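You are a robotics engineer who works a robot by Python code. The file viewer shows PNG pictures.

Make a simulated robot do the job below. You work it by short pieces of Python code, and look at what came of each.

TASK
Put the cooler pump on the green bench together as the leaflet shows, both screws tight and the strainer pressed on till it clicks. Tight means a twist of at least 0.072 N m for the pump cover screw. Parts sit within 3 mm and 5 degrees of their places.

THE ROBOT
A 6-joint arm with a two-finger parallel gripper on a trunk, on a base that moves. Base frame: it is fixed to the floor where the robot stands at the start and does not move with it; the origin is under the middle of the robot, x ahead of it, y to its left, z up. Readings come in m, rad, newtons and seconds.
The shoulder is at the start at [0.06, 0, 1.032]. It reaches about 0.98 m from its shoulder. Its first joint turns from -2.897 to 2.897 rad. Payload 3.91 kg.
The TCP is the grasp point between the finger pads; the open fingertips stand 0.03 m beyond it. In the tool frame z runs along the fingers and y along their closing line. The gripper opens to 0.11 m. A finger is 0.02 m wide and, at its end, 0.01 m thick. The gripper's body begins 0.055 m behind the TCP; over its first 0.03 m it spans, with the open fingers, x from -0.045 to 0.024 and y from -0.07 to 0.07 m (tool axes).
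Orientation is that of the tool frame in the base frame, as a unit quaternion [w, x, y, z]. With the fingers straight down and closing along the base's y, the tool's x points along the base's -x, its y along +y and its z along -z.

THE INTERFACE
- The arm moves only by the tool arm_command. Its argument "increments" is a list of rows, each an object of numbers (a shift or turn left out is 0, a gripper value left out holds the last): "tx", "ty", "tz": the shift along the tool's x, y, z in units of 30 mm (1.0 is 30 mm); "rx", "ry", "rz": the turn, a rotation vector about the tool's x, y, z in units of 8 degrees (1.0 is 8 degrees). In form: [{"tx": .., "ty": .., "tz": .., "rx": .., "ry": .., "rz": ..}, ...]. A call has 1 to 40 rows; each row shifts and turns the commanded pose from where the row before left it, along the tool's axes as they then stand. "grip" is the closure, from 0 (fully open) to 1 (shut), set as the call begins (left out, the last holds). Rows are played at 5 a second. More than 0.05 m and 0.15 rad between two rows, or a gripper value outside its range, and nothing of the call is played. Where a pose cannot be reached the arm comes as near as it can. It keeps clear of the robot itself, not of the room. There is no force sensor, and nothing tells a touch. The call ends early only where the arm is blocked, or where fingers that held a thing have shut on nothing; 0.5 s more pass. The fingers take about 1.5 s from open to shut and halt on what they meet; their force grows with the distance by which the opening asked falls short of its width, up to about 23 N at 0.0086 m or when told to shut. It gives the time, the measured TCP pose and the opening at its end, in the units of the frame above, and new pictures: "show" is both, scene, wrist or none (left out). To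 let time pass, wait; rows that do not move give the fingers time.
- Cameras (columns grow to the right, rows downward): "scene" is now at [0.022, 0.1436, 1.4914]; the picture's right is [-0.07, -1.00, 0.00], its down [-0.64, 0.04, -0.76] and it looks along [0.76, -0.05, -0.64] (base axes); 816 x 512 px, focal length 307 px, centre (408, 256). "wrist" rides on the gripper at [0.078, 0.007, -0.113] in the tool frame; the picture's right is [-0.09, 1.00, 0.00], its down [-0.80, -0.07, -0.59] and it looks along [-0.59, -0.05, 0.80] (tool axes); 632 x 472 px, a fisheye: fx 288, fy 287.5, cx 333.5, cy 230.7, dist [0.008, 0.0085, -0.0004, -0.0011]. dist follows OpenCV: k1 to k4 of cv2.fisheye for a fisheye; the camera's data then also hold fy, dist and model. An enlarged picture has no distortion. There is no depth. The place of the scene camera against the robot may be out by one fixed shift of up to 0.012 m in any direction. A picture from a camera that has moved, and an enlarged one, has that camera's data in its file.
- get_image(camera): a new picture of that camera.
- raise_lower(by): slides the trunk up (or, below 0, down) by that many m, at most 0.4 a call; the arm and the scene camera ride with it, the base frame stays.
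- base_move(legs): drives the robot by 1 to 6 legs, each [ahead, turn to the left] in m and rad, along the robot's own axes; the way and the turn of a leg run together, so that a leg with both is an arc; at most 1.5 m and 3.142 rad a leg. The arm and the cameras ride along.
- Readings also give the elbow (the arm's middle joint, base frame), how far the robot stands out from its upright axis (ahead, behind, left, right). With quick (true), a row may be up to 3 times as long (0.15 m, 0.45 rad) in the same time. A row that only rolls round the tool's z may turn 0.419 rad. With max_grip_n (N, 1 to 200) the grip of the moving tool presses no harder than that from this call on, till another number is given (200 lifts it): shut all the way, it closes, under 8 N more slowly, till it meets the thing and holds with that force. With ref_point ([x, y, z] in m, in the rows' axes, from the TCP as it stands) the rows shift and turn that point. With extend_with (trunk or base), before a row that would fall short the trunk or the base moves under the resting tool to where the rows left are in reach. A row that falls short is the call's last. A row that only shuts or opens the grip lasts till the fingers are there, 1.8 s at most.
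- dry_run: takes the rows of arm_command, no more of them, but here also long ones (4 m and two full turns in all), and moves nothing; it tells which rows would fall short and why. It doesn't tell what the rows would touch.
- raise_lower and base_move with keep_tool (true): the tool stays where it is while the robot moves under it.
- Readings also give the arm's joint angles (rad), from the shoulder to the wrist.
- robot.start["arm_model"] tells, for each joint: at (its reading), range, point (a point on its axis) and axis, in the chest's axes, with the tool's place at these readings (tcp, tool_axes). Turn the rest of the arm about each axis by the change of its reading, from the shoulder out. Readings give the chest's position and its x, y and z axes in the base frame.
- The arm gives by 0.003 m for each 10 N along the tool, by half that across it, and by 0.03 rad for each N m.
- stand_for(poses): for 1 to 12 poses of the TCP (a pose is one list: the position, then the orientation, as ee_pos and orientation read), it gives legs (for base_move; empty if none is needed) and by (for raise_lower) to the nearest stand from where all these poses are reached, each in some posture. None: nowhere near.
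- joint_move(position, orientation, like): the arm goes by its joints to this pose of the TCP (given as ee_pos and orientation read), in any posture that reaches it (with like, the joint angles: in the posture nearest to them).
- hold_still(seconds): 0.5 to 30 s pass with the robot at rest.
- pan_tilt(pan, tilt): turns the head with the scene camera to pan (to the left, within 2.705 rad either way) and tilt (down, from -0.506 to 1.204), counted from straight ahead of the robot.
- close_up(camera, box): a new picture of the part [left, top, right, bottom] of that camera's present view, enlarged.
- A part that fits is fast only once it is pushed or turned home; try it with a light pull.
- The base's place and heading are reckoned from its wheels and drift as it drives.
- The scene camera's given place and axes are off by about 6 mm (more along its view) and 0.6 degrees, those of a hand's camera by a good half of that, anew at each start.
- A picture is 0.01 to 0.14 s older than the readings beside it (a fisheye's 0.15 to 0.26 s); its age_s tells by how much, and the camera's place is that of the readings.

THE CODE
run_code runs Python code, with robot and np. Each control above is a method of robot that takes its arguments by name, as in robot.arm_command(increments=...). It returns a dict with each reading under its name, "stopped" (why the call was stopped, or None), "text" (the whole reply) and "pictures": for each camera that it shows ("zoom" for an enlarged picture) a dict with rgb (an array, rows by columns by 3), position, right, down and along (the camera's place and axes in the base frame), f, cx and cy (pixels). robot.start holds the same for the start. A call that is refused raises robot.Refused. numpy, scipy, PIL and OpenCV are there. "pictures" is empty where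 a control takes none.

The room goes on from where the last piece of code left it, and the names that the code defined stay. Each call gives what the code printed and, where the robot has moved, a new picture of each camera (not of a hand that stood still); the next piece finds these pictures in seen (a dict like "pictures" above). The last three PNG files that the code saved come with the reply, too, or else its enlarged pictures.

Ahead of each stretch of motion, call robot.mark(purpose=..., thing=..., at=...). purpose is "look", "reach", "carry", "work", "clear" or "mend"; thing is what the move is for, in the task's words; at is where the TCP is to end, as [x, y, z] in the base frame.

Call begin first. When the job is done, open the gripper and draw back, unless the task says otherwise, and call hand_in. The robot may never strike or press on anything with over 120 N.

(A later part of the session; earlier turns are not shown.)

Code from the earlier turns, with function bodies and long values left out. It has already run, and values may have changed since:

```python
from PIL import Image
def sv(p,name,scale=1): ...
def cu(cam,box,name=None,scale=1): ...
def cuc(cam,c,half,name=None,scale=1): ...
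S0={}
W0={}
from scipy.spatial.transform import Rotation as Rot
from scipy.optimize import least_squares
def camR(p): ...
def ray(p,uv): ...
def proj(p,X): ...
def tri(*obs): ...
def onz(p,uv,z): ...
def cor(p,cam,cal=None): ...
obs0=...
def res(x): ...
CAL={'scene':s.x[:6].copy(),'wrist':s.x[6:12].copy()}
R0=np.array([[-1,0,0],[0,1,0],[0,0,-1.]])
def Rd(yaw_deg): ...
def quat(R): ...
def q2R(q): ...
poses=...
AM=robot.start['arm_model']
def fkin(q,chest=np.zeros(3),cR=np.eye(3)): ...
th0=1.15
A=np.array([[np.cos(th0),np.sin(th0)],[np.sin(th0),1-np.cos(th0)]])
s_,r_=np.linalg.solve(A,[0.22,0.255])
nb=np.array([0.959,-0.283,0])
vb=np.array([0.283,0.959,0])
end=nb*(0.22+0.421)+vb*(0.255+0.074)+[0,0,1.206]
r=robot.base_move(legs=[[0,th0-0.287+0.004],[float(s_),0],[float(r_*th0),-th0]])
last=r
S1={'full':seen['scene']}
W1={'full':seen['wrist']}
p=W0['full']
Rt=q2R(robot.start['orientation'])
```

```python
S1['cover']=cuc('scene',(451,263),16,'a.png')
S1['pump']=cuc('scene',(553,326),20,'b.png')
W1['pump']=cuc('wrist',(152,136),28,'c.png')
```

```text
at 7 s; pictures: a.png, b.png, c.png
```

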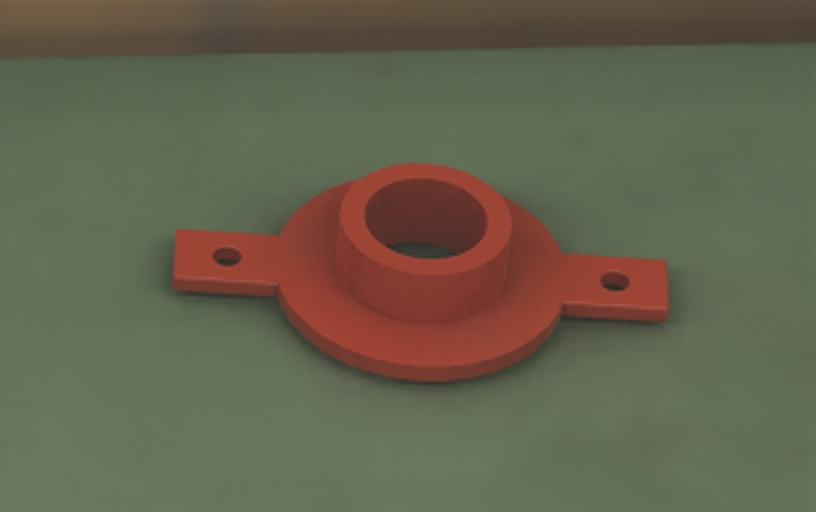

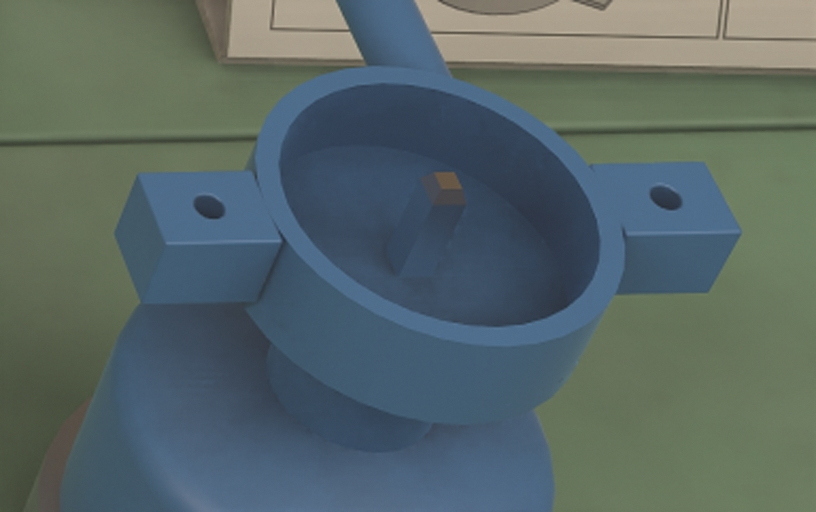

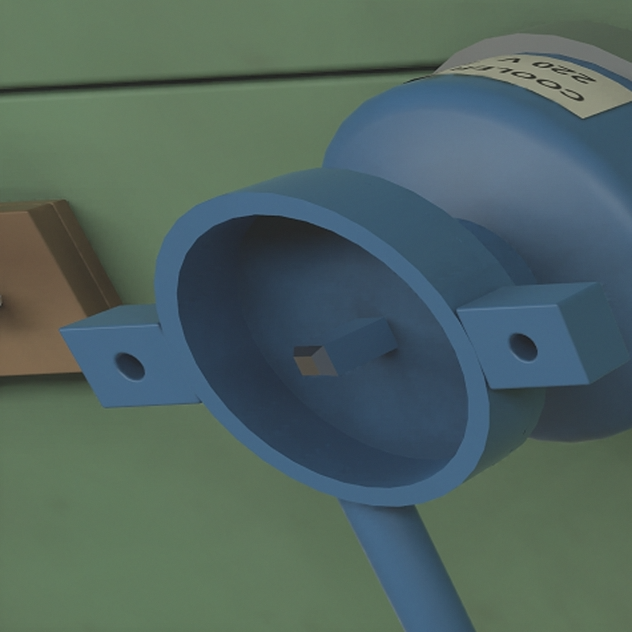

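```python
S1['screws']=cuc('scene',(613,346),16,'a.png')
W1['screws']=cuc('wrist',(115,137),18,'b.png')
z=cu('wrist',[40,175,190,315]); Image.fromarray(z['rgb'][::-1,::-1].copy()).resize((1000,1000),Image.LANCZOS).save('c.png')
```

```text
at 7 s; pictures: a.png, b.png, c.png
```

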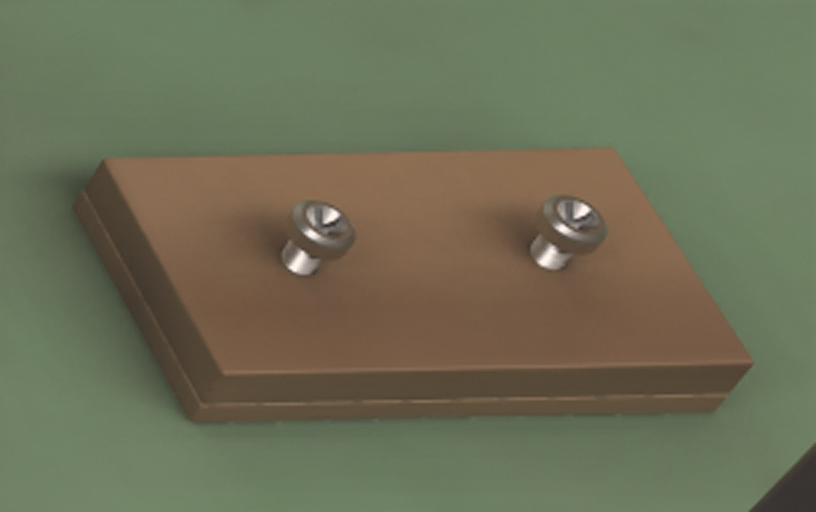

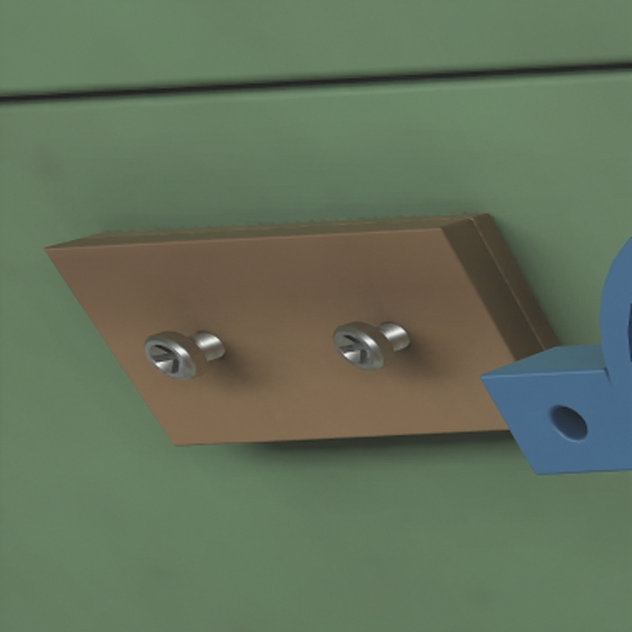

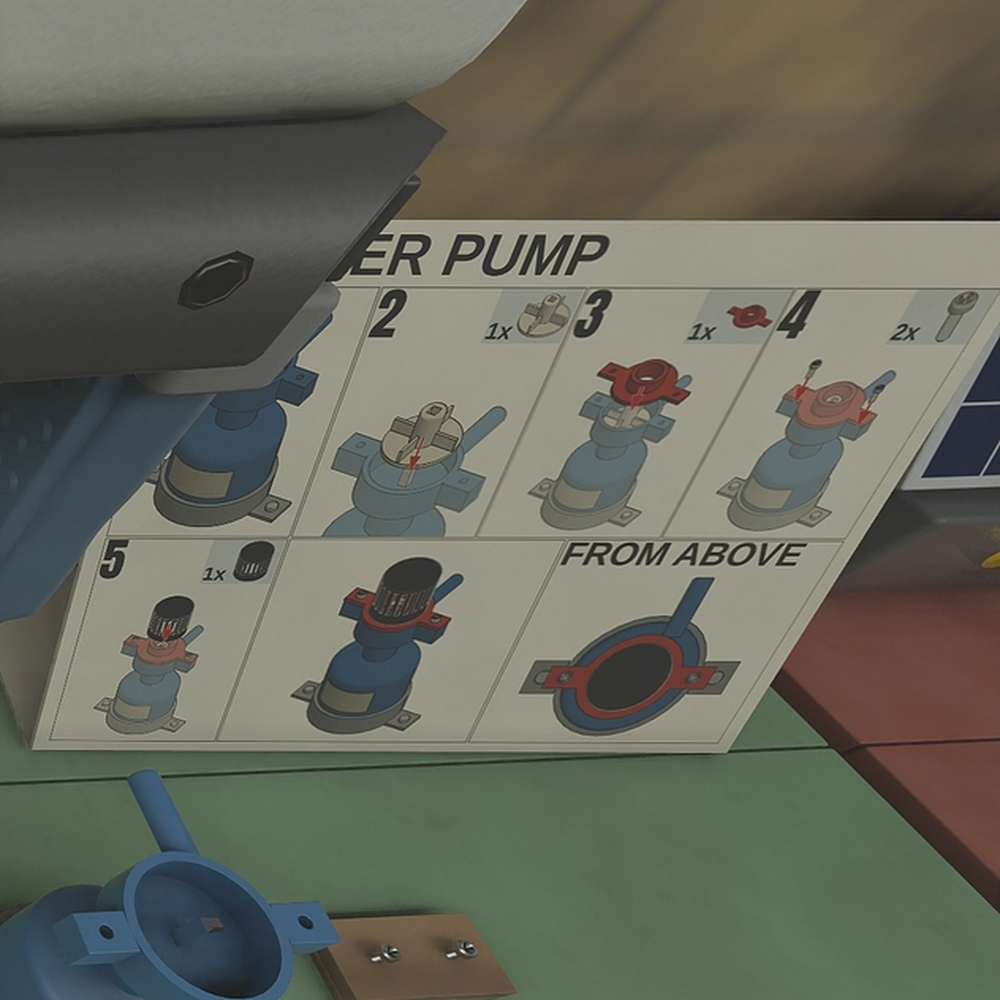

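```python
S1['sd']=cuc('scene',(431,311),25,'a.png')
W1['sd']=cuc('wrist',(331,170),58,'b.png')
S1['str']=cuc('scene',(366,405),20,'c.png')
W1['str']=cuc('wrist',(424,25),24)
S1['bars']=cu('scene',[160,322,310,420]); W1['bars']=cu('wrist',[505,35,615,160])
S1['pbase']=cuc('scene',(540,345),30); W1['pbase']=cuc('wrist',(185,115),35)
```

```text
at 7 s; pictures: a.png, b.png, c.png
```

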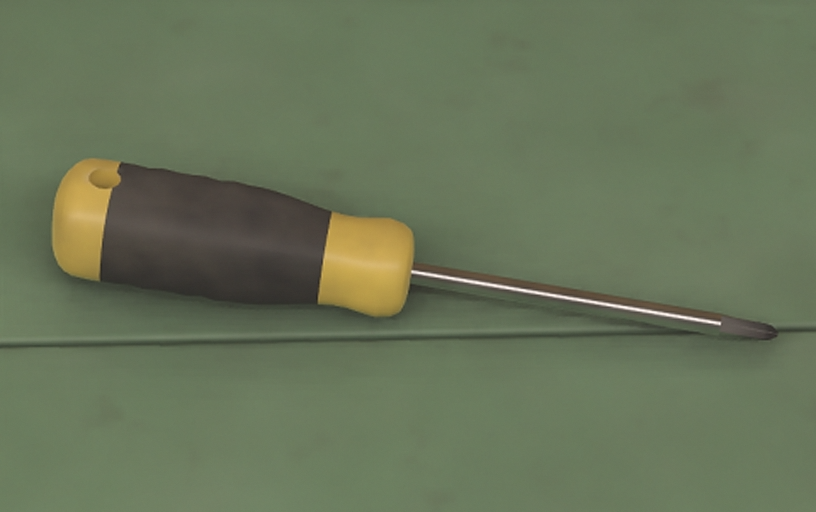

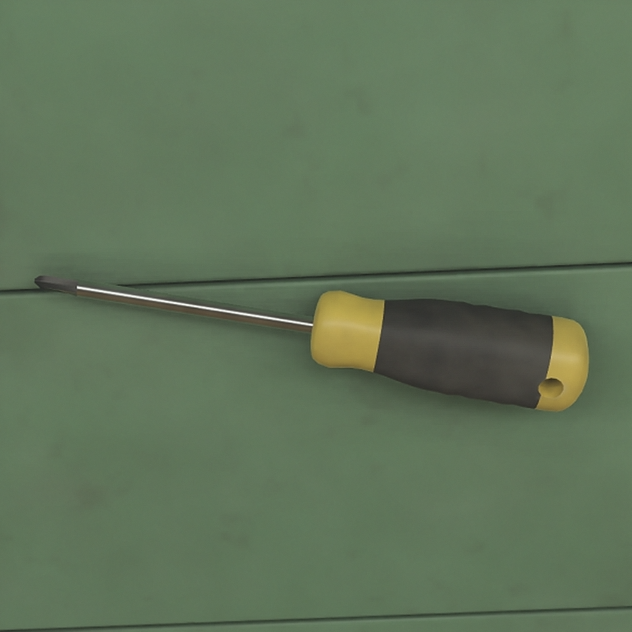

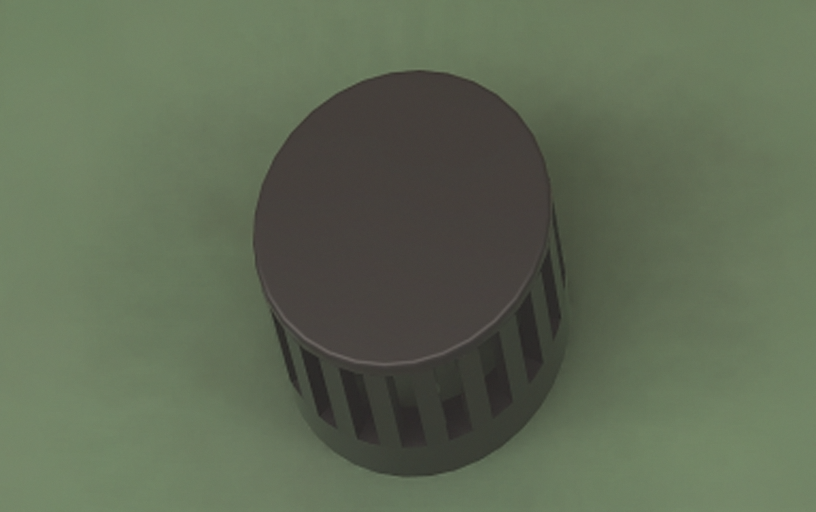

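```python
for i in range(2):
    r=robot.get_image(camera='wrist'); print(r['text'], list(r.keys())); print({k:v for k,v in r['pictures']['wrist'].items() if k!='rgb'})
print({k:v for k,v in W1['full'].items() if k!='rgb'})
print({k:v for k,v in W1['imp'].items() if k!='rgb'})
print({k:v for k,v in W1['str'].items() if k!='rgb'})
print({k:v for k,v in last['pictures']['scene'].items() if k!='rgb'})
print({k:v for k,v in S1['full'].items() if k!='rgb'})
print({k:v for k,v in S1['str'].items() if k!='rgb'})
r=robot.dry_run(increments=[{'tz':0.0}]); print(r['text'])
sv(S1['bars'],'a.png');sv(W1['bars'],'b.png');sv(W1['str'],'c.png')
```

```text
taken ['stopped', 'text', 'taken', 'pictures']
{'position': array([0.6463, 0.2095, 1.3186]), 'right': array([ 0.3249,  0.9458, -0.0011]), 'down': array([ 0.7615, -0.2609,  0.5934]), 'along': array([ 0.5609, -0.1936, -0.8049]), 'f': 288.0, 'cx': 333.5, 'cy': 230.7, 'fy': 287.5, 'dist': array([ 0.008 ,  0.0085, -0.0004, -0.0011]), 'model': 'fisheye', 'age_s': 0.213}
taken ['stopped', 'text', 'taken', 'pictures']
{'position': array([0.6463, 0.2095, 1.3186]), 'right': array([ 0.3249,  0.9458, -0.0011]), 'down': array([ 0.7615, -0.2609,  0.5934]), 'along': array([ 0.5609, -0.1936, -0.8049]), 'f': 288.0, 'cx': 333.5, 'cy': 230.7, 'fy': 287.5, 'dist': array([ 0.008 ,  0.0085, -0.0004, -0.0011]), 'model': 'fisheye', 'age_s': 0.213}
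{'position': array([0.6463, 0.2095, 1.3186]), 'right': array([ 0.3249,  0.9458, -0.0011]), 'down': array([ 0.7615, -0.2609,  0.5934]), 'along': array([ 0.5609, -0.1936, -0.8049]), 'f': 288.0, 'cx': 333.5, 'cy': 230.7, 'fy': 287.5, 'dist': array([ 0.008 ,  0.0085, -0.0004, -0.0011]), 'model': 'fisheye', 'age_s': 0.213}
{'position': array([0.6463, 0.2095, 1.3186]), 'right': array([ 0.3249,  0.9458, -0.0011]), 'down': array([ 0.7615, -0.2609,  0.5934]), 'along': array([ 0.5609, -0.1936, -0.8049]), 'f': 2357.6, 'cx': -105.5, 'cy': 186.8, 'age_s': 0.213}
{'position': array([0.6463, 0.2095, 1.3186]), 'right': array([ 0.3249,  0.9458, -0.0011]), 'down': array([ 0.7615, -0.2609,  0.5934]), 'along': array([ 0.5609, -0.1936, -0.8049]), 'f': 1825.3, 'cx': -426.6, 'cy': 1988.0, 'age_s': 0.213}
{'position': array([0.3493, 0.3498, 1.4914]), 'right': array([-0.304 , -0.9527,  0.0002]), 'down': array([-0.6147,  0.196 , -0.764 ]), 'along': array([ 0.7278, -0.2324, -0.6452]), 'f': 306.8, 'cx': 408.0, 'cy': 256.0, 'age_s': 0.025}
{'position': array([0.3493, 0.3498, 1.4914]), 'right': array([-0.304 , -0.9527,  0.0002]), 'down': array([-0.6147,  0.196 , -0.764 ]), 'along': array([ 0.7278, -0.2324, -0.6452]), 'f': 306.8, 'cx': 408.0, 'cy': 256.0, 'age_s': 0.025}
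{'position': array([0.3493, 0.3498, 1.4914]), 'right': array([-0.304 , -0.9527,  0.0002]), 'down': array([-0.6147,  0.196 , -0.764 ]), 'along': array([ 0.7278, -0.2324, -0.6452]), 'f': 3911.9, 'cx': 943.5, 'cy': -1643.8, 'age_s': 0.025}
every row is in reach
at 7 s; pictures: scene, wrist, a.png, b.png, c.png
```

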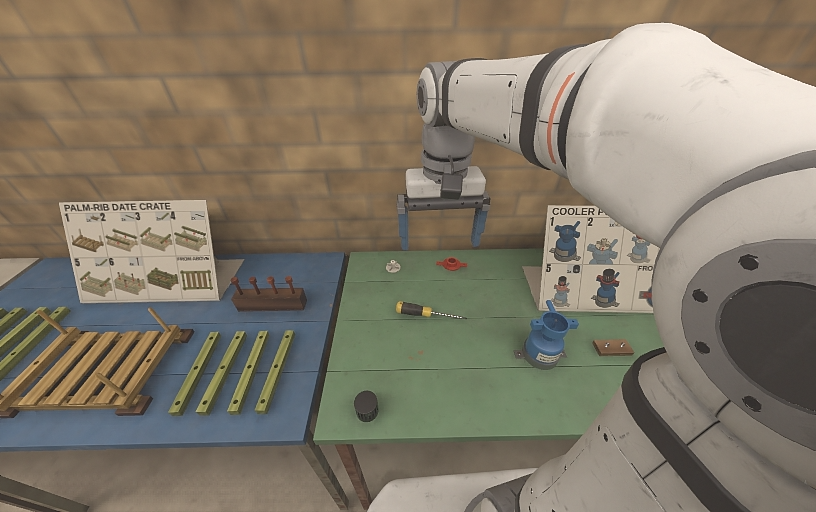

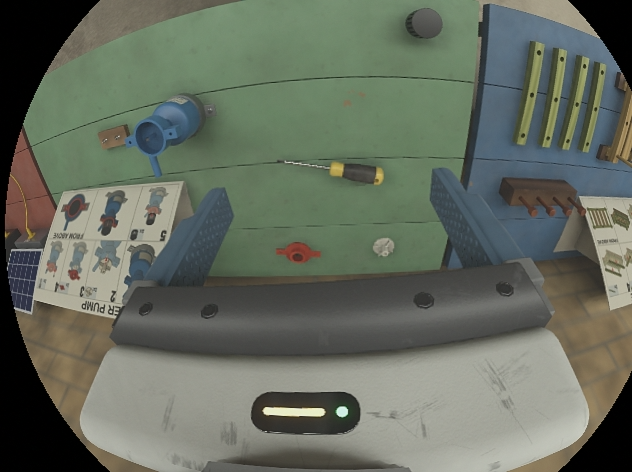

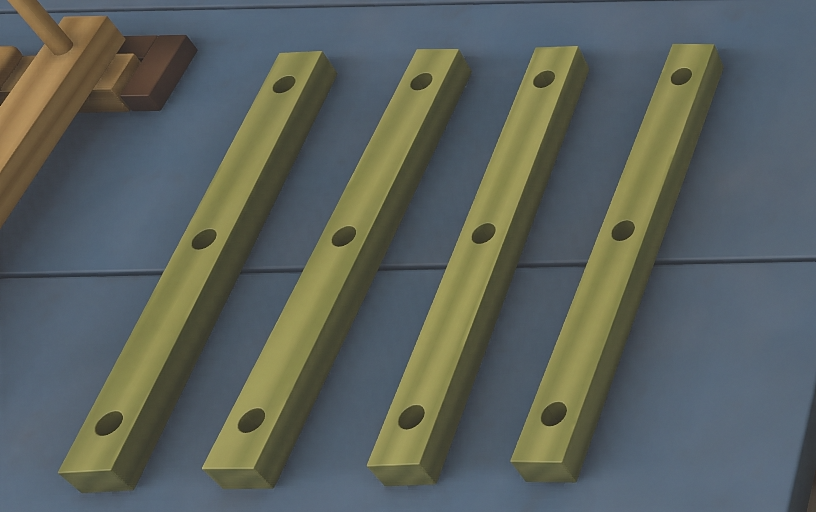

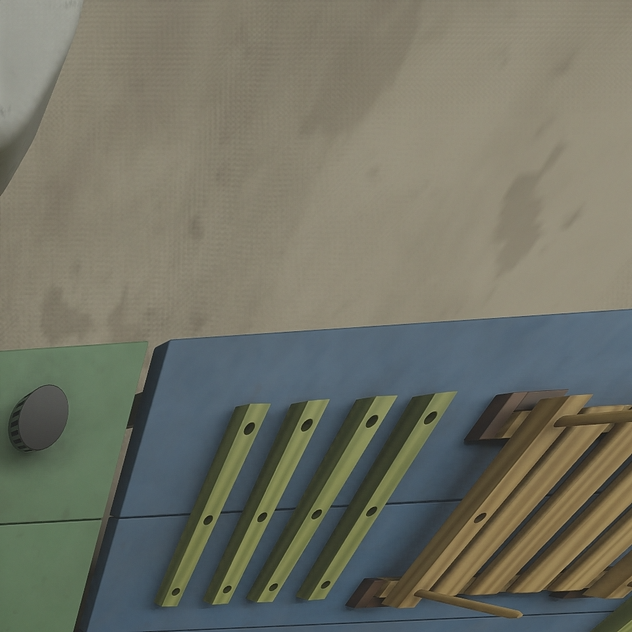

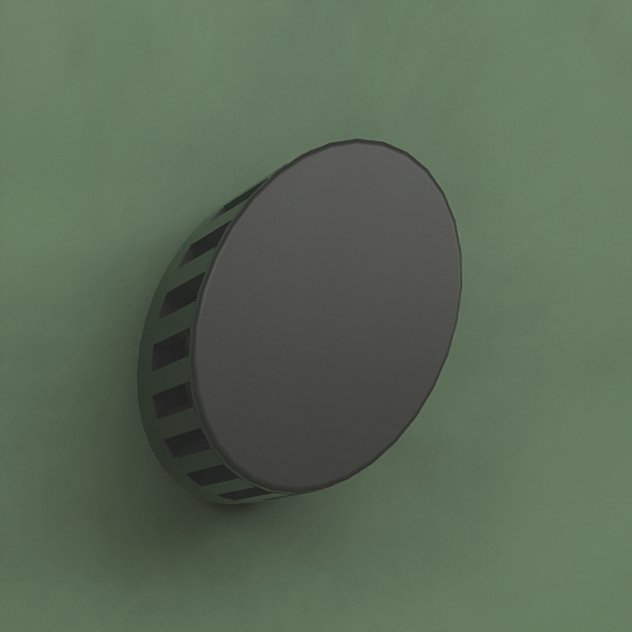

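```python
T=np.array([0.4232,0.0725,1.206])
Rt0=np.array(AM['tool_axes']).T; u_,_,vt_=np.linalg.svd(Rt0); Rt0=u_@vt_
tTC=Rt0.T@(W0['full']['position']-T); RTC=Rt0.T@camR(W0['full'])
def toolpose(p):
    R=camR(p)@RTC.T; return np.array(p['position'])-R@tTC,R
print(toolpose(W1['full']))
OBS={n:[(c,p,uv,0) for c,p,uv in v] for n,v in obs0.items() if n not in('fL','fR','fR2','fL2','g1','g2')}
def add(n,c,p,uv,stage=1): OBS.setdefault(n,[]).append((c,p,uv,stage))
add('holeL','scene',S1['pump'],(209,207));add('holeL','wrist',W1['pump'],(523,347))
add('holeR','scene',S1['pump'],(666,197));add('holeR','wrist',W1['pump'],(128,366));add('holeR','wrist',W1['screws'],(569,423))
add('shaft','scene',S1['pump'],(447,181));add('shaft','wrist',W1['pump'],(307,366))
add('scrL','scene',S1['screws'],(325,219));add('scrL','wrist',W1['screws'],(354,349))
add('scrR','scene',S1['screws'],(576,213));add('scrR','wrist',W1['screws'],(166,358))
add('b1','scene',S1['screws'],(716,411));add('b2','scene',S1['screws'],(191,421));add('b2','wrist',W1['screws'],(489,213))
add('bt1','scene',S1['screws'],(753,363));add('bt1','wrist',W1['screws'],(46,248))
add('bt2','scene',S1['screws'],(223,373));add('bt2','wrist',W1['screws'],(440,229))
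add('sdtip','scene',S1['sd'],(778,333));add('sdtip','wrist',W1['sd'],(34,281))
add('sdhole','scene',S0['sd'],(113,123),0);add('sdhole','scene',S1['sd'],(104,178));add('sdhole','wrist',W1['sd'],(551,388))
add('imp','scene',S0['imp'],(408,192),0);add('imp','scene',S1['imp'],(407.5,186.5));add('imp','wrist',W1['imp'],(324.5,380))
add('cL','scene',S0['cover'],(257,227.5),0);add('cL','scene',S1['cover'],(227,256.5));add('cL','wrist',W1['cover'],(477,325))
add('cR','scene',S0['cover'],(569,288),0);add('cR','scene',S1['cover'],(615,281));add('cR','wrist',W1['cover'],(186,308))
b0=[(428,343),(532,227),(624,123),(81,284),(192,173),(290,74)]
b1=[(553.5,414),(623,230.5),(681,76),(109,423),(204,239),(284,84)]
w1=[(250,428.5),(208,520),(175.5,591),(430.5,417.5),(372,511),(326,584)]
for i in range(6):
    n='bar' if i==0 else 'bar%d'%i
    if i: add(n,'scene',S0['bars'],b0[i],0)
    add(n,'scene',S1['bars'],b1[i]); add(n,'wrist',W1['bars'],w1[i])
for n in('fL','fR','fR2','g1','g2'):
    for c,p,uv in obs0[n]: add(n,c,p,uv,2)   # stage 2: start frame, no odometry
def slim(p): return {k:v for k,v in p.items() if k!='rgb'}
def BA(verbose=True,extra=None):
    global CAL,PT,ODO,BAS
    names=[n for n in OBS if len(OBS[n])>1]
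    X0=[tri(*[(cor(p,c),uv) for c,p,uv,s in OBS[n]])[0] for n in names]
    flat=[(i,c,camR(p),np.array(p['position']),p['f'],p['cx'],p['cy'],uv,s) for i,n in enumerate(names) for c,p,uv,s in OBS[n]]
    def res(x):
        cal={'scene':x[:6],'wrist':x[6:12]}; dR={c:Rot.from_rotvec(cal[c][3:]).as_matrix() for c in cal}
        od=x[12:15]; Ro=Rot.from_euler('z',od[2]).as_matrix(); X=x[15:].reshape(-1,3); r=[]
        for i,c,R,pos,f,cx,cy,uv,s in flat:
            P=X[i]
            if s==0: P=Ro@P+[od[0],od[1],0]
            q=dR[c].T@(R.T@(P-pos)-cal[c][:3]); sg=0.6+f*0.00015+f*0.0001/q[2]
            r+=[(cx+f*q[0]/q[2]-uv[0])/sg,(cy+f*q[1]/q[2]-uv[1])/sg]
        r+=list(x[:3]/0.008)+list(x[3:6]/0.008)+list(x[6:9]/0.004)+list(x[9:12]/0.006)+list(od/0.05)
        D=dict(zip(names,X))
        for n in('foot','foot2'): r.append(D[n][2]/0.002)
        if extra: r+=extra(D)
        return np.array(r)
    s=least_squares(res,np.r_[CAL['scene'],CAL['wrist'],0,0,0,np.ravel(X0)])
    sd=np.sqrt(np.diag(np.linalg.inv(s.jac.T@s.jac)))
    CAL={'scene':s.x[:6].copy(),'wrist':s.x[6:12].copy()}; PT=dict(zip(names,s.x[15:].reshape(-1,3))); ODO=s.x[12:15]; BAS=s
    print('cost',s.cost,'n',len(s.fun)-len(s.x));print(s.x[:6],sd[:6]);print(s.x[6:12],sd[6:12]);print(s.x[12:15])
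    rr=s.fun[:2*len(flat)].reshape(-1,2)
    if verbose:
        for i,n in enumerate(names):
            if verbose is True or n in verbose: print(n,PT[n],sd[15+3*i:18+3*i],'res',np.round([np.linalg.norm(rr[j]) for j in range(len(flat)) if flat[j][0]==i],1))
BA()
for n in('fL','fR','fR2','g1','g2'): print(n,Rt0.T@(PT[n]-T))
```

```text
(array([0.72  , 0.1836, 1.2055]), array([[-0.9706,  0.2407, -0.0016],
       [ 0.2407,  0.9706, -0.0004],
       [ 0.0014, -0.0008, -1.    ]]))
cost 40.78761240431737 n 92
[-0.0006 -0.0055 -0.0223 -0.0023 -0.0154  0.01  ] [0.0038 0.0035 0.0043 0.0013 0.004  0.0038]
[-0.0002 -0.0005  0.0062 -0.0058  0.0049  0.0074] [0.0036 0.0036 0.0034 0.0015 0.0037 0.0042]
[-0.0025 -0.0036 -0.0006]
holeL [ 0.669  -0.0501  0.9344] [0.0039 0.004  0.0032] res [0.7 0.5 0.4 0.3]
holeR [ 0.6455 -0.129   0.934 ] [0.004  0.0042 0.0033] res [0.9 0.7 0.8 0.6 0.5]
shaft [ 0.6574 -0.0896  0.9403] [0.0039 0.0041 0.0032] res [0.8 0.7 0.6 0.3]
scrL [ 0.6186 -0.2552  0.8249] [0.0043 0.0045 0.0036] res [1.4 0.5 1.3 0.7]
scrR [ 0.6073 -0.2939  0.8245] [0.0044 0.0046 0.0037] res [1.2 0.5 1.7 1.2]
b1 [ 0.5825 -0.3103  0.7982] [0.0045 0.0046 0.0038] res [1.3 2.2 1.1]
b2 [ 0.6058 -0.2292  0.7995] [0.0042 0.0044 0.0036] res [1.4 1.1 1.  0.9]
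bt1 [ 0.5822 -0.3094  0.8125] [0.0044 0.0046 0.0037] res [1.2 1.4 0.7 1. ]
bt2 [ 0.6059 -0.2289  0.8134] [0.0042 0.0044 0.0036] res [1.4 1.4 0.8 0.7]
sdtip [0.8142 0.041  0.8082] [0.0039 0.0042 0.0033] res [1.4 1.4 0.5 0.6]
corner [0.6309 0.4845 0.8019] [0.004  0.0044 0.0036] res [1.3 1. ]
foot [ 0.645   0.4344 -0.0001] [0.0043 0.0057 0.002 ] res [0.4 0.5]
foot2 [0.67   0.5217 0.0004] [0.0044 0.0058 0.002 ] res [0.4 0.5]
bar [0.7358 0.5818 0.8249] [0.004  0.0044 0.0032] res [0.1 0.7 0.4 0.8]
sdhole [0.9051 0.2088 0.834 ] [0.004  0.0042 0.0032] res [0.1 1.1 1. ]
imp [1.093  0.1825 0.8298] [0.0045 0.0046 0.0033] res [0.1 0.9 0.7]
cL [1.0601 0.0262 0.8072] [0.0045 0.0046 0.0035] res [0.2 0.8 0.6]
cR [ 1.0267 -0.0493  0.807 ] [0.0045 0.0046 0.0035] res [0.4 1.  0.7]
bar1 [0.8171 0.5548 0.8239] [0.0041 0.0044 0.0033] res [0.3 0.2 0.7]
bar2 [0.8973 0.5274 0.8245] [0.0043 0.0045 0.0033] res [0.1 0.7 1.5]
bar3 [0.7901 0.7639 0.8252] [0.0045 0.0049 0.0034] res [0.9 0.1 1.2]
bar4 [0.8723 0.7423 0.8255] [0.0046 0.0049 0.0034] res [0.2 0.3 0.8]
bar5 [0.9544 0.7206 0.826 ] [0.0047 0.005  0.0034] res [0.2 0.4 0.9]
fL [0.4132 0.1269 1.1797] [0.0037 0.0037 0.0033] res [0.1 0.1]
fR [0.4135 0.0148 1.1793] [0.0037 0.0037 0.0033] res [0.3 0.3]
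fR2 [0.4326 0.0148 1.1788] [0.0038 0.0037 0.0034] res [0.2 0.2]
g1 [0.4001 0.0955 1.2738] [0.0037 0.0036 0.0034] res [0.2 0.1]
g2 [0.3995 0.0448 1.2741] [0.0038 0.0037 0.0035] res [0.6 0.4]
fL [0.01   0.0544 0.0263]
fR [ 0.0097 -0.0577  0.0267]
fR2 [-0.0094 -0.0577  0.0272]
g1 [ 0.0231  0.023  -0.0678]
g2 [ 0.0237 -0.0277 -0.0681]
at 7 s; pictures: none, as the robot has not moved
```

```python
def extra(D):
    t={n:Rt0.T@(D[n]-T) for n in('fL','fR','fR2','g1','g2')}
    return [(t['fL'][1]+t['fR'][1])/2/0.0003,(t['g1'][1]+t['g2'][1])/2/0.0007,(t['fR'][0]+t['fR2'][0])/2/0.0005,(t['fL'][0]-t['fR'][0])/0.0003,(t['fL'][2]-t['fR'][2])/0.0003,((t['fL'][2]+t['fR'][2])/2-0.0298)/0.0015]
BA(True,extra)
for n in('fL','fR','fR2','g1','g2'): print(n,Rt0.T@(PT[n]-T))
def ang(a,b): d=np.array(b)-np.array(a); return np.degrees(np.arctan2(d[1],d[0]))
s_=cor(S1['imp'],'scene');w_=cor(W1['imp'],'wrist')
V=[tri((s_,a),(w_,b)) for a,b in [((315,208),(389,371)),((511,277),(242,316)),((352,311),(365,281)),((467,177),(270,401))]]
for v in V: print(v)
print(ang(V[1][0],V[0][0]),ang(V[2][0],V[3][0]))
sq=[onz(s_,uv,PT['imp'][2]) for uv in[(403,173),(428,181),(412,200),(386,191)]]
print([ (round(ang(sq[i],sq[i-1]),1),round(np.linalg.norm(sq[i]-sq[i-1]),4)) for i in range(4)])
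print('hub d',np.linalg.norm(onz(s_,(369,190),PT['imp'][2])-onz(s_,(446,190),PT['imp'][2])),'disc',np.linalg.norm(onz(s_,(297,278),0.803)-onz(s_,(528,275),0.803)))
print('holes',ang(PT['holeR'],PT['holeL']),np.linalg.norm(PT['holeR']-PT['holeL']),ang(PT['cR'],PT['cL']),np.linalg.norm(PT['cR']-PT['cL']))
w_=cor(W1['pump'],'wrist')
sq=[onz(w_,uv,PT['shaft'][2]-0.003) for uv in[(297,346),(324,346),(338,375)]]
print([ (round(ang(sq[i],sq[i-1]),1),round(np.linalg.norm(sq[i]-sq[i-1]),4)) for i in (1,2)])
```

```text
cost 41.786577386348945 n 98
[-0.0027 -0.0034 -0.0198 -0.002  -0.0145  0.0101] [0.0017 0.0013 0.0028 0.0012 0.0032 0.0026]
[ 0.0016 -0.002   0.0085 -0.006   0.0042  0.0076] [0.0006 0.001  0.0015 0.0013 0.0032 0.0028]
[-0.0032 -0.0038 -0.0006]
holeL [ 0.6694 -0.0483  0.9322] [0.001  0.0012 0.0018] res [0.7 0.5 0.5 0.3]
holeR [ 0.646  -0.1271  0.9318] [0.0012 0.0015 0.0019] res [0.9 0.7 0.8 0.6 0.5]
shaft [ 0.6579 -0.0878  0.9381] [0.0011 0.0014 0.0018] res [0.7 0.7 0.6 0.3]
scrL [ 0.619  -0.2532  0.823 ] [0.0016 0.0021 0.0025] res [1.4 0.6 1.3 0.7]
scrR [ 0.6077 -0.2918  0.8226] [0.0018 0.0022 0.0025] res [1.2 0.5 1.7 1.2]
b1 [ 0.5829 -0.3081  0.7963] [0.0019 0.0024 0.0027] res [1.4 2.3 1.1]
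b2 [ 0.6063 -0.2271  0.7976] [0.0016 0.002  0.0025] res [1.4 1.1 1.  0.9]
bt1 [ 0.5826 -0.3073  0.8106] [0.0018 0.0023 0.0026] res [1.2 1.4 0.7 1. ]
bt2 [ 0.6064 -0.2269  0.8114] [0.0016 0.002  0.0025] res [1.4 1.4 0.8 0.7]
sdtip [0.8146 0.0425 0.8062] [0.0011 0.0013 0.0022] res [1.4 1.4 0.5 0.6]
corner [0.6318 0.4856 0.7996] [0.0019 0.0022 0.0027] res [1.3 1. ]
foot [ 0.6455  0.4349 -0.0001] [0.0027 0.0034 0.002 ] res [0.4 0.5]
foot2 [0.6706 0.522  0.0003] [0.0028 0.0036 0.002 ] res [0.4 0.4]
bar [0.7366 0.5827 0.8226] [0.0017 0.0022 0.0022] res [0.1 0.7 0.4 0.8]
sdhole [0.9055 0.21   0.8318] [0.0013 0.0013 0.0021] res [0.1 1.2 1.1]
imp [1.093  0.1837 0.8278] [0.0022 0.0018 0.0023] res [0.1 0.9 0.8]
cL [1.0601 0.0276 0.8053] [0.0021 0.0018 0.0024] res [0.2 0.8 0.6]
cR [ 1.0267 -0.0477  0.8051] [0.002  0.0018 0.0025] res [0.4 1.  0.7]
bar1 [0.8178 0.5556 0.8215] [0.0018 0.0022 0.0023] res [0.3 0.2 0.8]
bar2 [0.8979 0.5282 0.8222] [0.002  0.0022 0.0024] res [0.1 0.7 1.5]
bar3 [0.791  0.7645 0.8228] [0.0023 0.003  0.0024] res [0.9 0.2 1.2]
bar4 [0.873  0.7428 0.8231] [0.0023 0.003  0.0024] res [0.2 0.3 0.7]
bar5 [0.955  0.7211 0.8236] [0.0025 0.003  0.0025] res [0.2 0.4 0.9]
fL [0.4136 0.1286 1.1768] [0.0007 0.0004 0.0014] res [0.2 0.2]
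fR [0.4136 0.0166 1.1768] [0.0007 0.0005 0.0014] res [0.5 0.3]
fR2 [0.4327 0.0166 1.1762] [0.0007 0.0006 0.0017] res [0.3 0.3]
g1 [0.4005 0.0973 1.2709] [0.0011 0.0004 0.0016] res [0.2 0.1]
g2 [0.3994 0.0467 1.2716] [0.0011 0.0006 0.0017] res [0.8 0.5]
fL [0.0096 0.0561 0.0292]
fR [ 0.0096 -0.0559  0.0292]
fR2 [-0.0095 -0.0559  0.0298]
g1 [ 0.0227  0.0248 -0.0649]
g2 [ 0.0238 -0.0258 -0.0656]
(array([1.1085, 0.2007, 0.8137]), [0.0002, 0.0002])
(array([1.0774, 0.1665, 0.8109]), [0.0, 0.0])
(array([1.0742, 0.2015, 0.814 ]), [0.0003, 0.0003])
(array([1.1112, 0.1664, 0.8106]), [0.0002, 0.0002])
47.83153870117639 -43.48023601502195
[(np.float64(132.0), np.float64(0.0066)), (np.float64(46.2), np.float64(0.006)), (np.float64(-45.2), np.float64(0.0067)), (np.float64(-135.4), np.float64(0.0063))]
hub d 0.01615210528542057 disc 0.04917706762276624
holes 73.43590700147523 0.08222847162270619 66.09476124010384 0.08237620612563272
[(np.float64(-109.3), np.float64(0.0054)), (np.float64(163.0), np.float64(0.0057))]
at 7 s; pictures: none, as the robot has not moved
```

```python
from scipy.spatial.transform import Slerp
def yaw_of(R): 
    M=R@R0.T; return float(np.degrees(np.arctan2(M[1,0]-M[0,1],M[0,0]+M[1,1])))
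def meas():
    p=robot.get_image(camera='wrist')['pictures']['wrist']; return toolpose(p)
Pc,Rc=meas()
def to_rows(poses,P,R):
    rows=[]
    for Pn,Rn in poses:
        t=R.T@(Pn-P)/0.03; w=np.degrees(Rot.from_matrix(R.T@Rn).as_rotvec())/8
        rows.append(dict(zip(('tx','ty','tz','rx','ry','rz'),[float(v) for v in np.r_[t,w]]))); P,R=Pn,Rn
    return rows
def plan(wps,P,R,step=0.04,rstep=0.13,blend=0.04,ease=True):
    # wps: list of (pos,R); corners are rounded
    pts=[np.array(P,float)]+[np.array(w[0],float) for w in wps]; Rs=[R]+[w[1] for w in wps]
    L=[max(np.linalg.norm(pts[i+1]-pts[i])/step,Rot.from_matrix(Rs[i].T@Rs[i+1]).magnitude()/rstep,1e-6) for i in range(len(wps))]
    s=np.r_[0,np.cumsum(L)]; sl=Slerp(s,Rot.from_matrix(np.array(Rs))); pts=np.array(pts)
    lin=lambda u: np.array([np.interp(u,s,pts[:,k]) for k in range(3)])
    def pos(u):
        for i in range(1,len(s)-1):
            b=min(blend/step,L[i-1]/2,L[i]/2)
            if abs(u-s[i])<b:
                t=(u-s[i]+b)/(2*b); return (1-t)**2*lin(s[i]-b)+2*t*(1-t)*pts[i]+t*t*lin(s[i]+b)
        return lin(u)
    n=1
    while True:
        w=np.array([min(1,0.4*(i+1),0.34*(n-i)) for i in range(n)]) if ease else np.ones(n)
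        if w.sum()>=s[-1]: break
        n+=1
    us=np.minimum(np.cumsum(w)/w.sum()*s[-1],s[-1])
    return [(pos(u),sl(u).as_matrix()) for u in us]
LOG=[]
def report(r):
    global Pm,Rm,last
    last=r; Pm,Rm=meas(); LOG.append((r['time_s'],Pc.copy(),Rc.copy(),Pm,Rm,r['opening'],r['joint angles']))
    print('t',r['time_s'],'stopped',r['stopped'],'open',r['opening'],'q',r['joint angles'],'trunk',r['trunk travel left (down, up)'])
    print(' cmd',Pc,round(yaw_of(Rc),2),'meas',Pm,round(yaw_of(Rm),2),'err mm',np.round((Pm-Pc)*1000,2),'rot err',Rot.from_matrix(Rm@Rc.T).as_rotvec(),'ee',r['ee_pos'])
def play(poses,opening=None,**kw):
    global Pc,Rc
    rows=to_rows(poses,Pc,Rc)
    if opening is not None: kw['grip']=float(np.clip(1-opening/0.11,0,1))
    r=robot.arm_command(increments=rows,**kw)
    Pc,Rc=poses[-1][0].copy(),poses[-1][1].copy(); report(r)
    if r['stopped']: print(r['text'])
    return r
def go(wps,opening=None,step=0.04,rstep=0.13,blend=0.04,ease=True,dry=False,**kw):
    poses=plan(wps,Pc,Rc,step,rstep,blend,ease)
    t=robot.dry_run(increments=to_rows(poses,Pc,Rc))['text']
    if dry or 'every row is in reach' not in t: print('DRY',len(poses),t); return None
    return play(poses,opening,**kw)
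def mark(p,t,at): robot.mark(purpose=p,thing=t,at=[float(v) for v in at])
gI=np.array([PT['imp'][0],PT['imp'][1],0.817+0.03])
go([(gI+[0,0,0.05],Rd(-16.6)),(gI,Rd(-16.6))],dry=True)
mark('reach','impeller',gI)
go([(gI+[-0.012,0,0.085],Rd(-16.6)),(gI+[0,0,0.04],Rd(-16.6))],opening=0.04)
W2={}; 
def look(X,half,name=None,cam='wrist',scale=1):
    p=robot.get_image(camera=cam)['pictures'][cam]; c=proj(cor(p,cam),X)[0]; return cuc(cam,c,half,name,scale)
W2['imp']=look(PT['imp']-[0,0,0.015],50,'a.png',scale=1.5)
print(proj(cor(W2['imp'],'wrist'),PT['imp'])*1.5)
```

```text
DRY 16 every row is in reach
t 10.6 stopped None open 0.0403 q [-0.218, 1.138, 0.0, 0.733, 0.0, 1.272, 0.262] trunk [-0.457, 0.153]
 cmd [1.093  0.1837 0.887 ] -16.6 meas [1.0934 0.1828 0.8868] -16.52 err mm [ 0.44 -0.9  -0.17] rot err [0.0032 0.0009 0.0015] ee [1.0943, 0.1827, 0.8861]
[[472.1303 584.1995]]
at 11 s; pictures: scene, wrist, a.png
```

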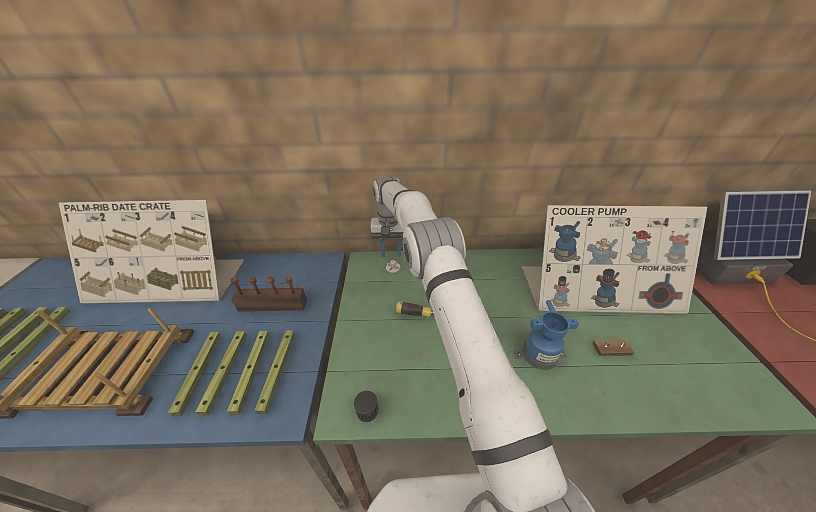

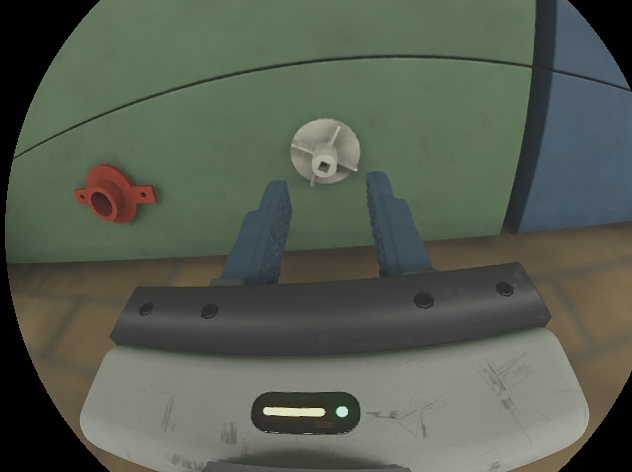

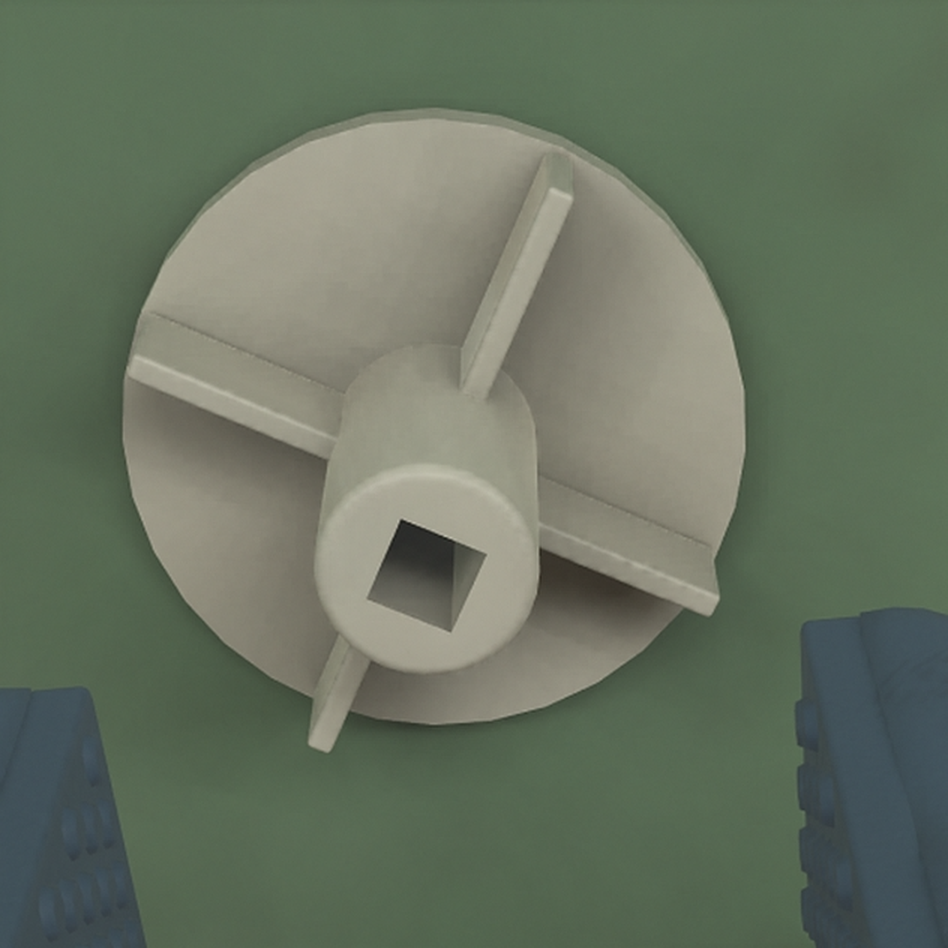

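```python
W2['cover']=look((PT['cL']+PT['cR'])/2,42,'a.png')
W2['fing']=cu('wrist',[255,160,405,290],'b.png',1.5)
S2={}; S2['fing']=look(Pm-[0,0,0.04],16,'c.png','scene')
print(proj(cor(W2['cover'],'wrist'),[PT['cL'],PT['cR']]))
P2,R2=Pm.copy(),Rm.copy()
for sy in(1,-1):
  for sx in (1,-1):
    X=Pm+Rm@[0.0096*sx,sy*(0.0403/2+0.0009),0.0295]; print(proj(cor(W2['fing'],'wrist'),X)*1.5,proj(cor(S2['fing'],'scene'),X))
```

```text
[[584.1758 345.9567]
 [158.3175 333.7607]]
[[704.1055 152.8086]] [[307.8105 254.7742]]
[[708.4259 348.6596]] [[311.3271 194.8074]]
[[206.5193 196.3727]] [[513.8949 250.3765]]
[[246.6266 386.5708]] [[514.44   190.4811]]
at 11 s; pictures: a.png, b.png, c.png
```

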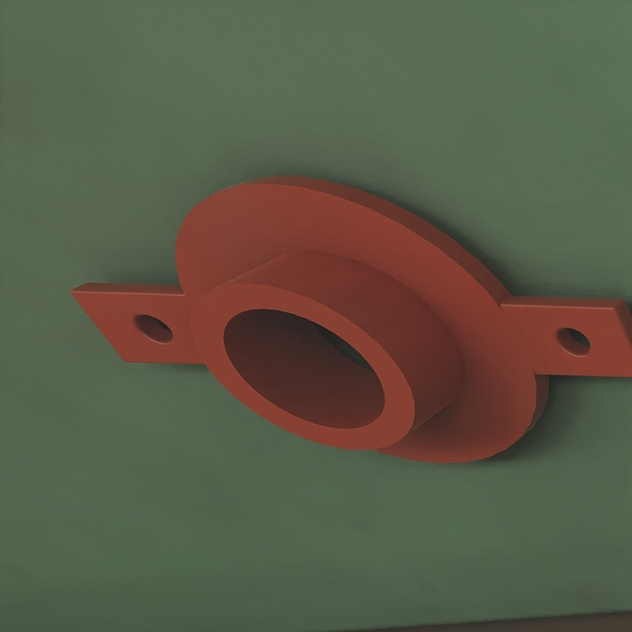

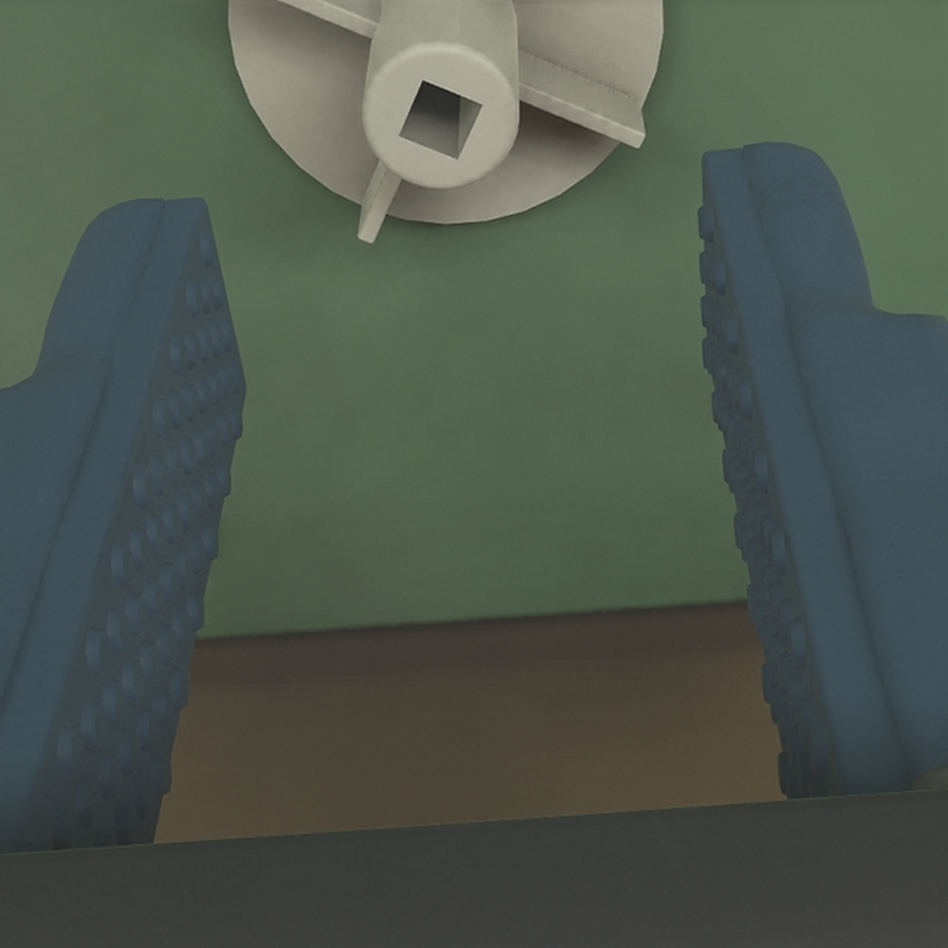

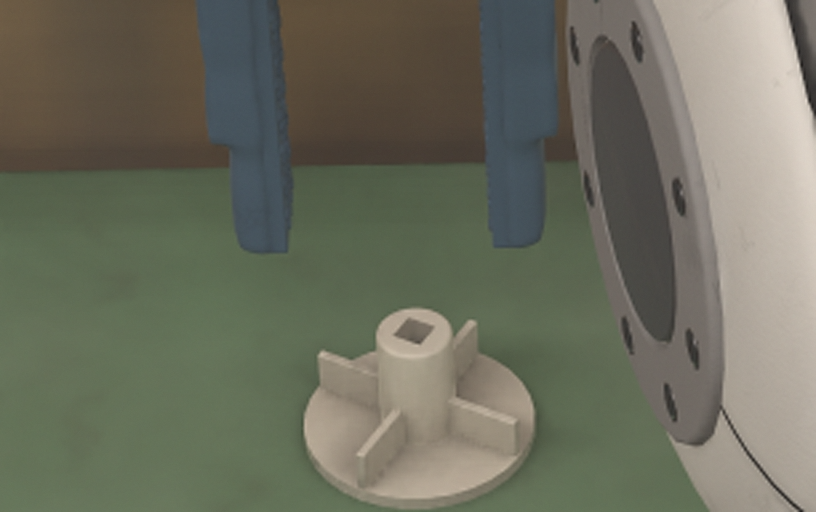

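```python
d15=lambda u,v:((u+0.5)/1.5-0.5,(v+0.5)/1.5-0.5)
add('imp','wrist',W2['imp'],d15(426.7,576.2)); add('imp','scene',S2['fing'],(414,330.5))
add('cL','wrist',W2['cover'],(573,341)); add('cR','wrist',W2['cover'],(153.5,328.5))
add('fL_2','wrist',W2['fing'],d15(704,152)); add('fL_2','scene',S2['fing'],(288,252))
add('fR_2','wrist',W2['fing'],d15(205,197)); add('fR_2','scene',S2['fing'],(494,247))
for i,(a,b,c) in enumerate([((315,208),(389,371),(715,607)),((511,277),(242,316),(131,367)),((352,311),(365,281),(562,192)),((467,177),(270,401),(318,750))]):
    add('v%d'%i,'scene',S1['imp'],a);add('v%d'%i,'wrist',W1['imp'],b);add('v%d'%i,'wrist',W2['imp'],d15(*c))
extra0=extra
def extra(D):
    r=extra0(D)
    a=R2.T@(D['fL_2']-P2); b=R2.T@(D['fR_2']-P2); a0=Rt0.T@(D['fL']-T); b0=Rt0.T@(D['fR']-T); h=(0.1102-0.0403)/2
    return r+list((a-a0+[0,h,0])/0.0002)+list((b-b0-[0,h,0])/0.0002)
BA(['imp','cL','cR','v0','v1','v2','v3','holeL','holeR','shaft','b1','b2','corner','fL_2','fR_2'],extra)
print(R2.T@(PT['fL_2']-P2),R2.T@(PT['fR_2']-P2),R2.T@(PT['imp']-P2))
print(ang(PT['v1'],PT['v0']),ang(PT['v2'],PT['v3']))
```

```text
cost 68.63809265725979 n 126
[-0.0056 -0.0046 -0.0192 -0.0041 -0.0086  0.012 ] [0.0005 0.0013 0.0014 0.0007 0.0005 0.0024]
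[ 0.0025 -0.0016  0.0086 -0.0036 -0.0019  0.011 ] [0.0003 0.001  0.0012 0.0008 0.0006 0.0024]
[-0.0032 -0.0053 -0.0011]
holeL [ 0.6672 -0.0483  0.9329] [0.0008 0.0009 0.0015] res [1.1 0.6 0.7 0.4]
holeR [ 0.6433 -0.1268  0.933 ] [0.0008 0.001  0.0015] res [1.5 0.7 1.  0.7 0.3]
shaft [ 0.6554 -0.0875  0.939 ] [0.0008 0.0009 0.0015] res [1.1 0.8 0.5 0.4]
b1 [ 0.5789 -0.3072  0.7984] [0.0011 0.0015 0.0019] res [1.4 2.6 1.4]
b2 [ 0.6026 -0.2264  0.7995] [0.001  0.0013 0.0017] res [1.7 1.5 1.  0.9]
corner [0.633  0.485  0.7983] [0.0016 0.0016 0.0024] res [1.3 1.1]
imp [1.0915 0.1809 0.8272] [0.0007 0.0004 0.0015] res [0.9 0.9 1.  0.2 1.3]
cL [1.0577 0.0251 0.8046] [0.0007 0.0005 0.0015] res [0.2 1.5 0.9 1.2]
cR [ 1.0243 -0.0501  0.8041] [0.0007 0.0005 0.0015] res [0.6 2.  1.5 2. ]
fL_2 [1.0902 0.206  0.8577] [0.0007 0.0004 0.0014] res [0.6 2.1]
fR_2 [1.0781 0.1657 0.8576] [0.0006 0.0004 0.0014] res [0.8 2.3]
v0 [1.1085 0.1976 0.8115] [0.0008 0.0004 0.0016] res [0.6 0.7 0.3]
v1 [1.0744 0.1642 0.8117] [0.0007 0.0004 0.0015] res [0.3 1.2 0.8]
v2 [1.0748 0.1982 0.8113] [0.0007 0.0004 0.0015] res [1.2 1.3 0.6]
v3 [1.1084 0.1636 0.811 ] [0.0008 0.0004 0.0016] res [0.7 0.9 0.3]
[0.0096 0.0212 0.0292] [ 0.0098 -0.0209  0.0292] [ 0.0012 -0.0026  0.0597]
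44.42133458180829 -45.788760747842346
at 11 s; pictures: none, as the robot has not moved
```

```python
gI=np.array([PT['imp'][0],PT['imp'][1],0.8450])
err=Pm-Pc
mark('reach','impeller',gI)
go([(gI-err,Rd(-16.6))],step=0.025,opening=0.03)
z=look(PT['imp']-[0,0,0.01],60,'a.png',scale=1.5); W3={'imp':z}
print(proj(cor(z,'wrist'),[PT['imp'],Pm+Rm@[0,0,Pm[2]-PT['imp'][2]]])*1.5)
```

```text
t 12.0 stopped None open 0.0304 q [-0.216, 1.175, 0.0, 0.775, 0.0, 1.194, 0.26] trunk [-0.457, 0.153]
 cmd [1.091  0.1818 0.8452] -16.6 meas [1.0915 0.1823 0.845 ] -16.37 err mm [ 0.48  0.48 -0.13] rot err [0.0003 0.0007 0.0039] ee [1.0923, 0.1823, 0.8447]
[[473.4077 567.4862]
 [492.8933 561.0642]]
at 12 s; pictures: scene, wrist, a.png
```

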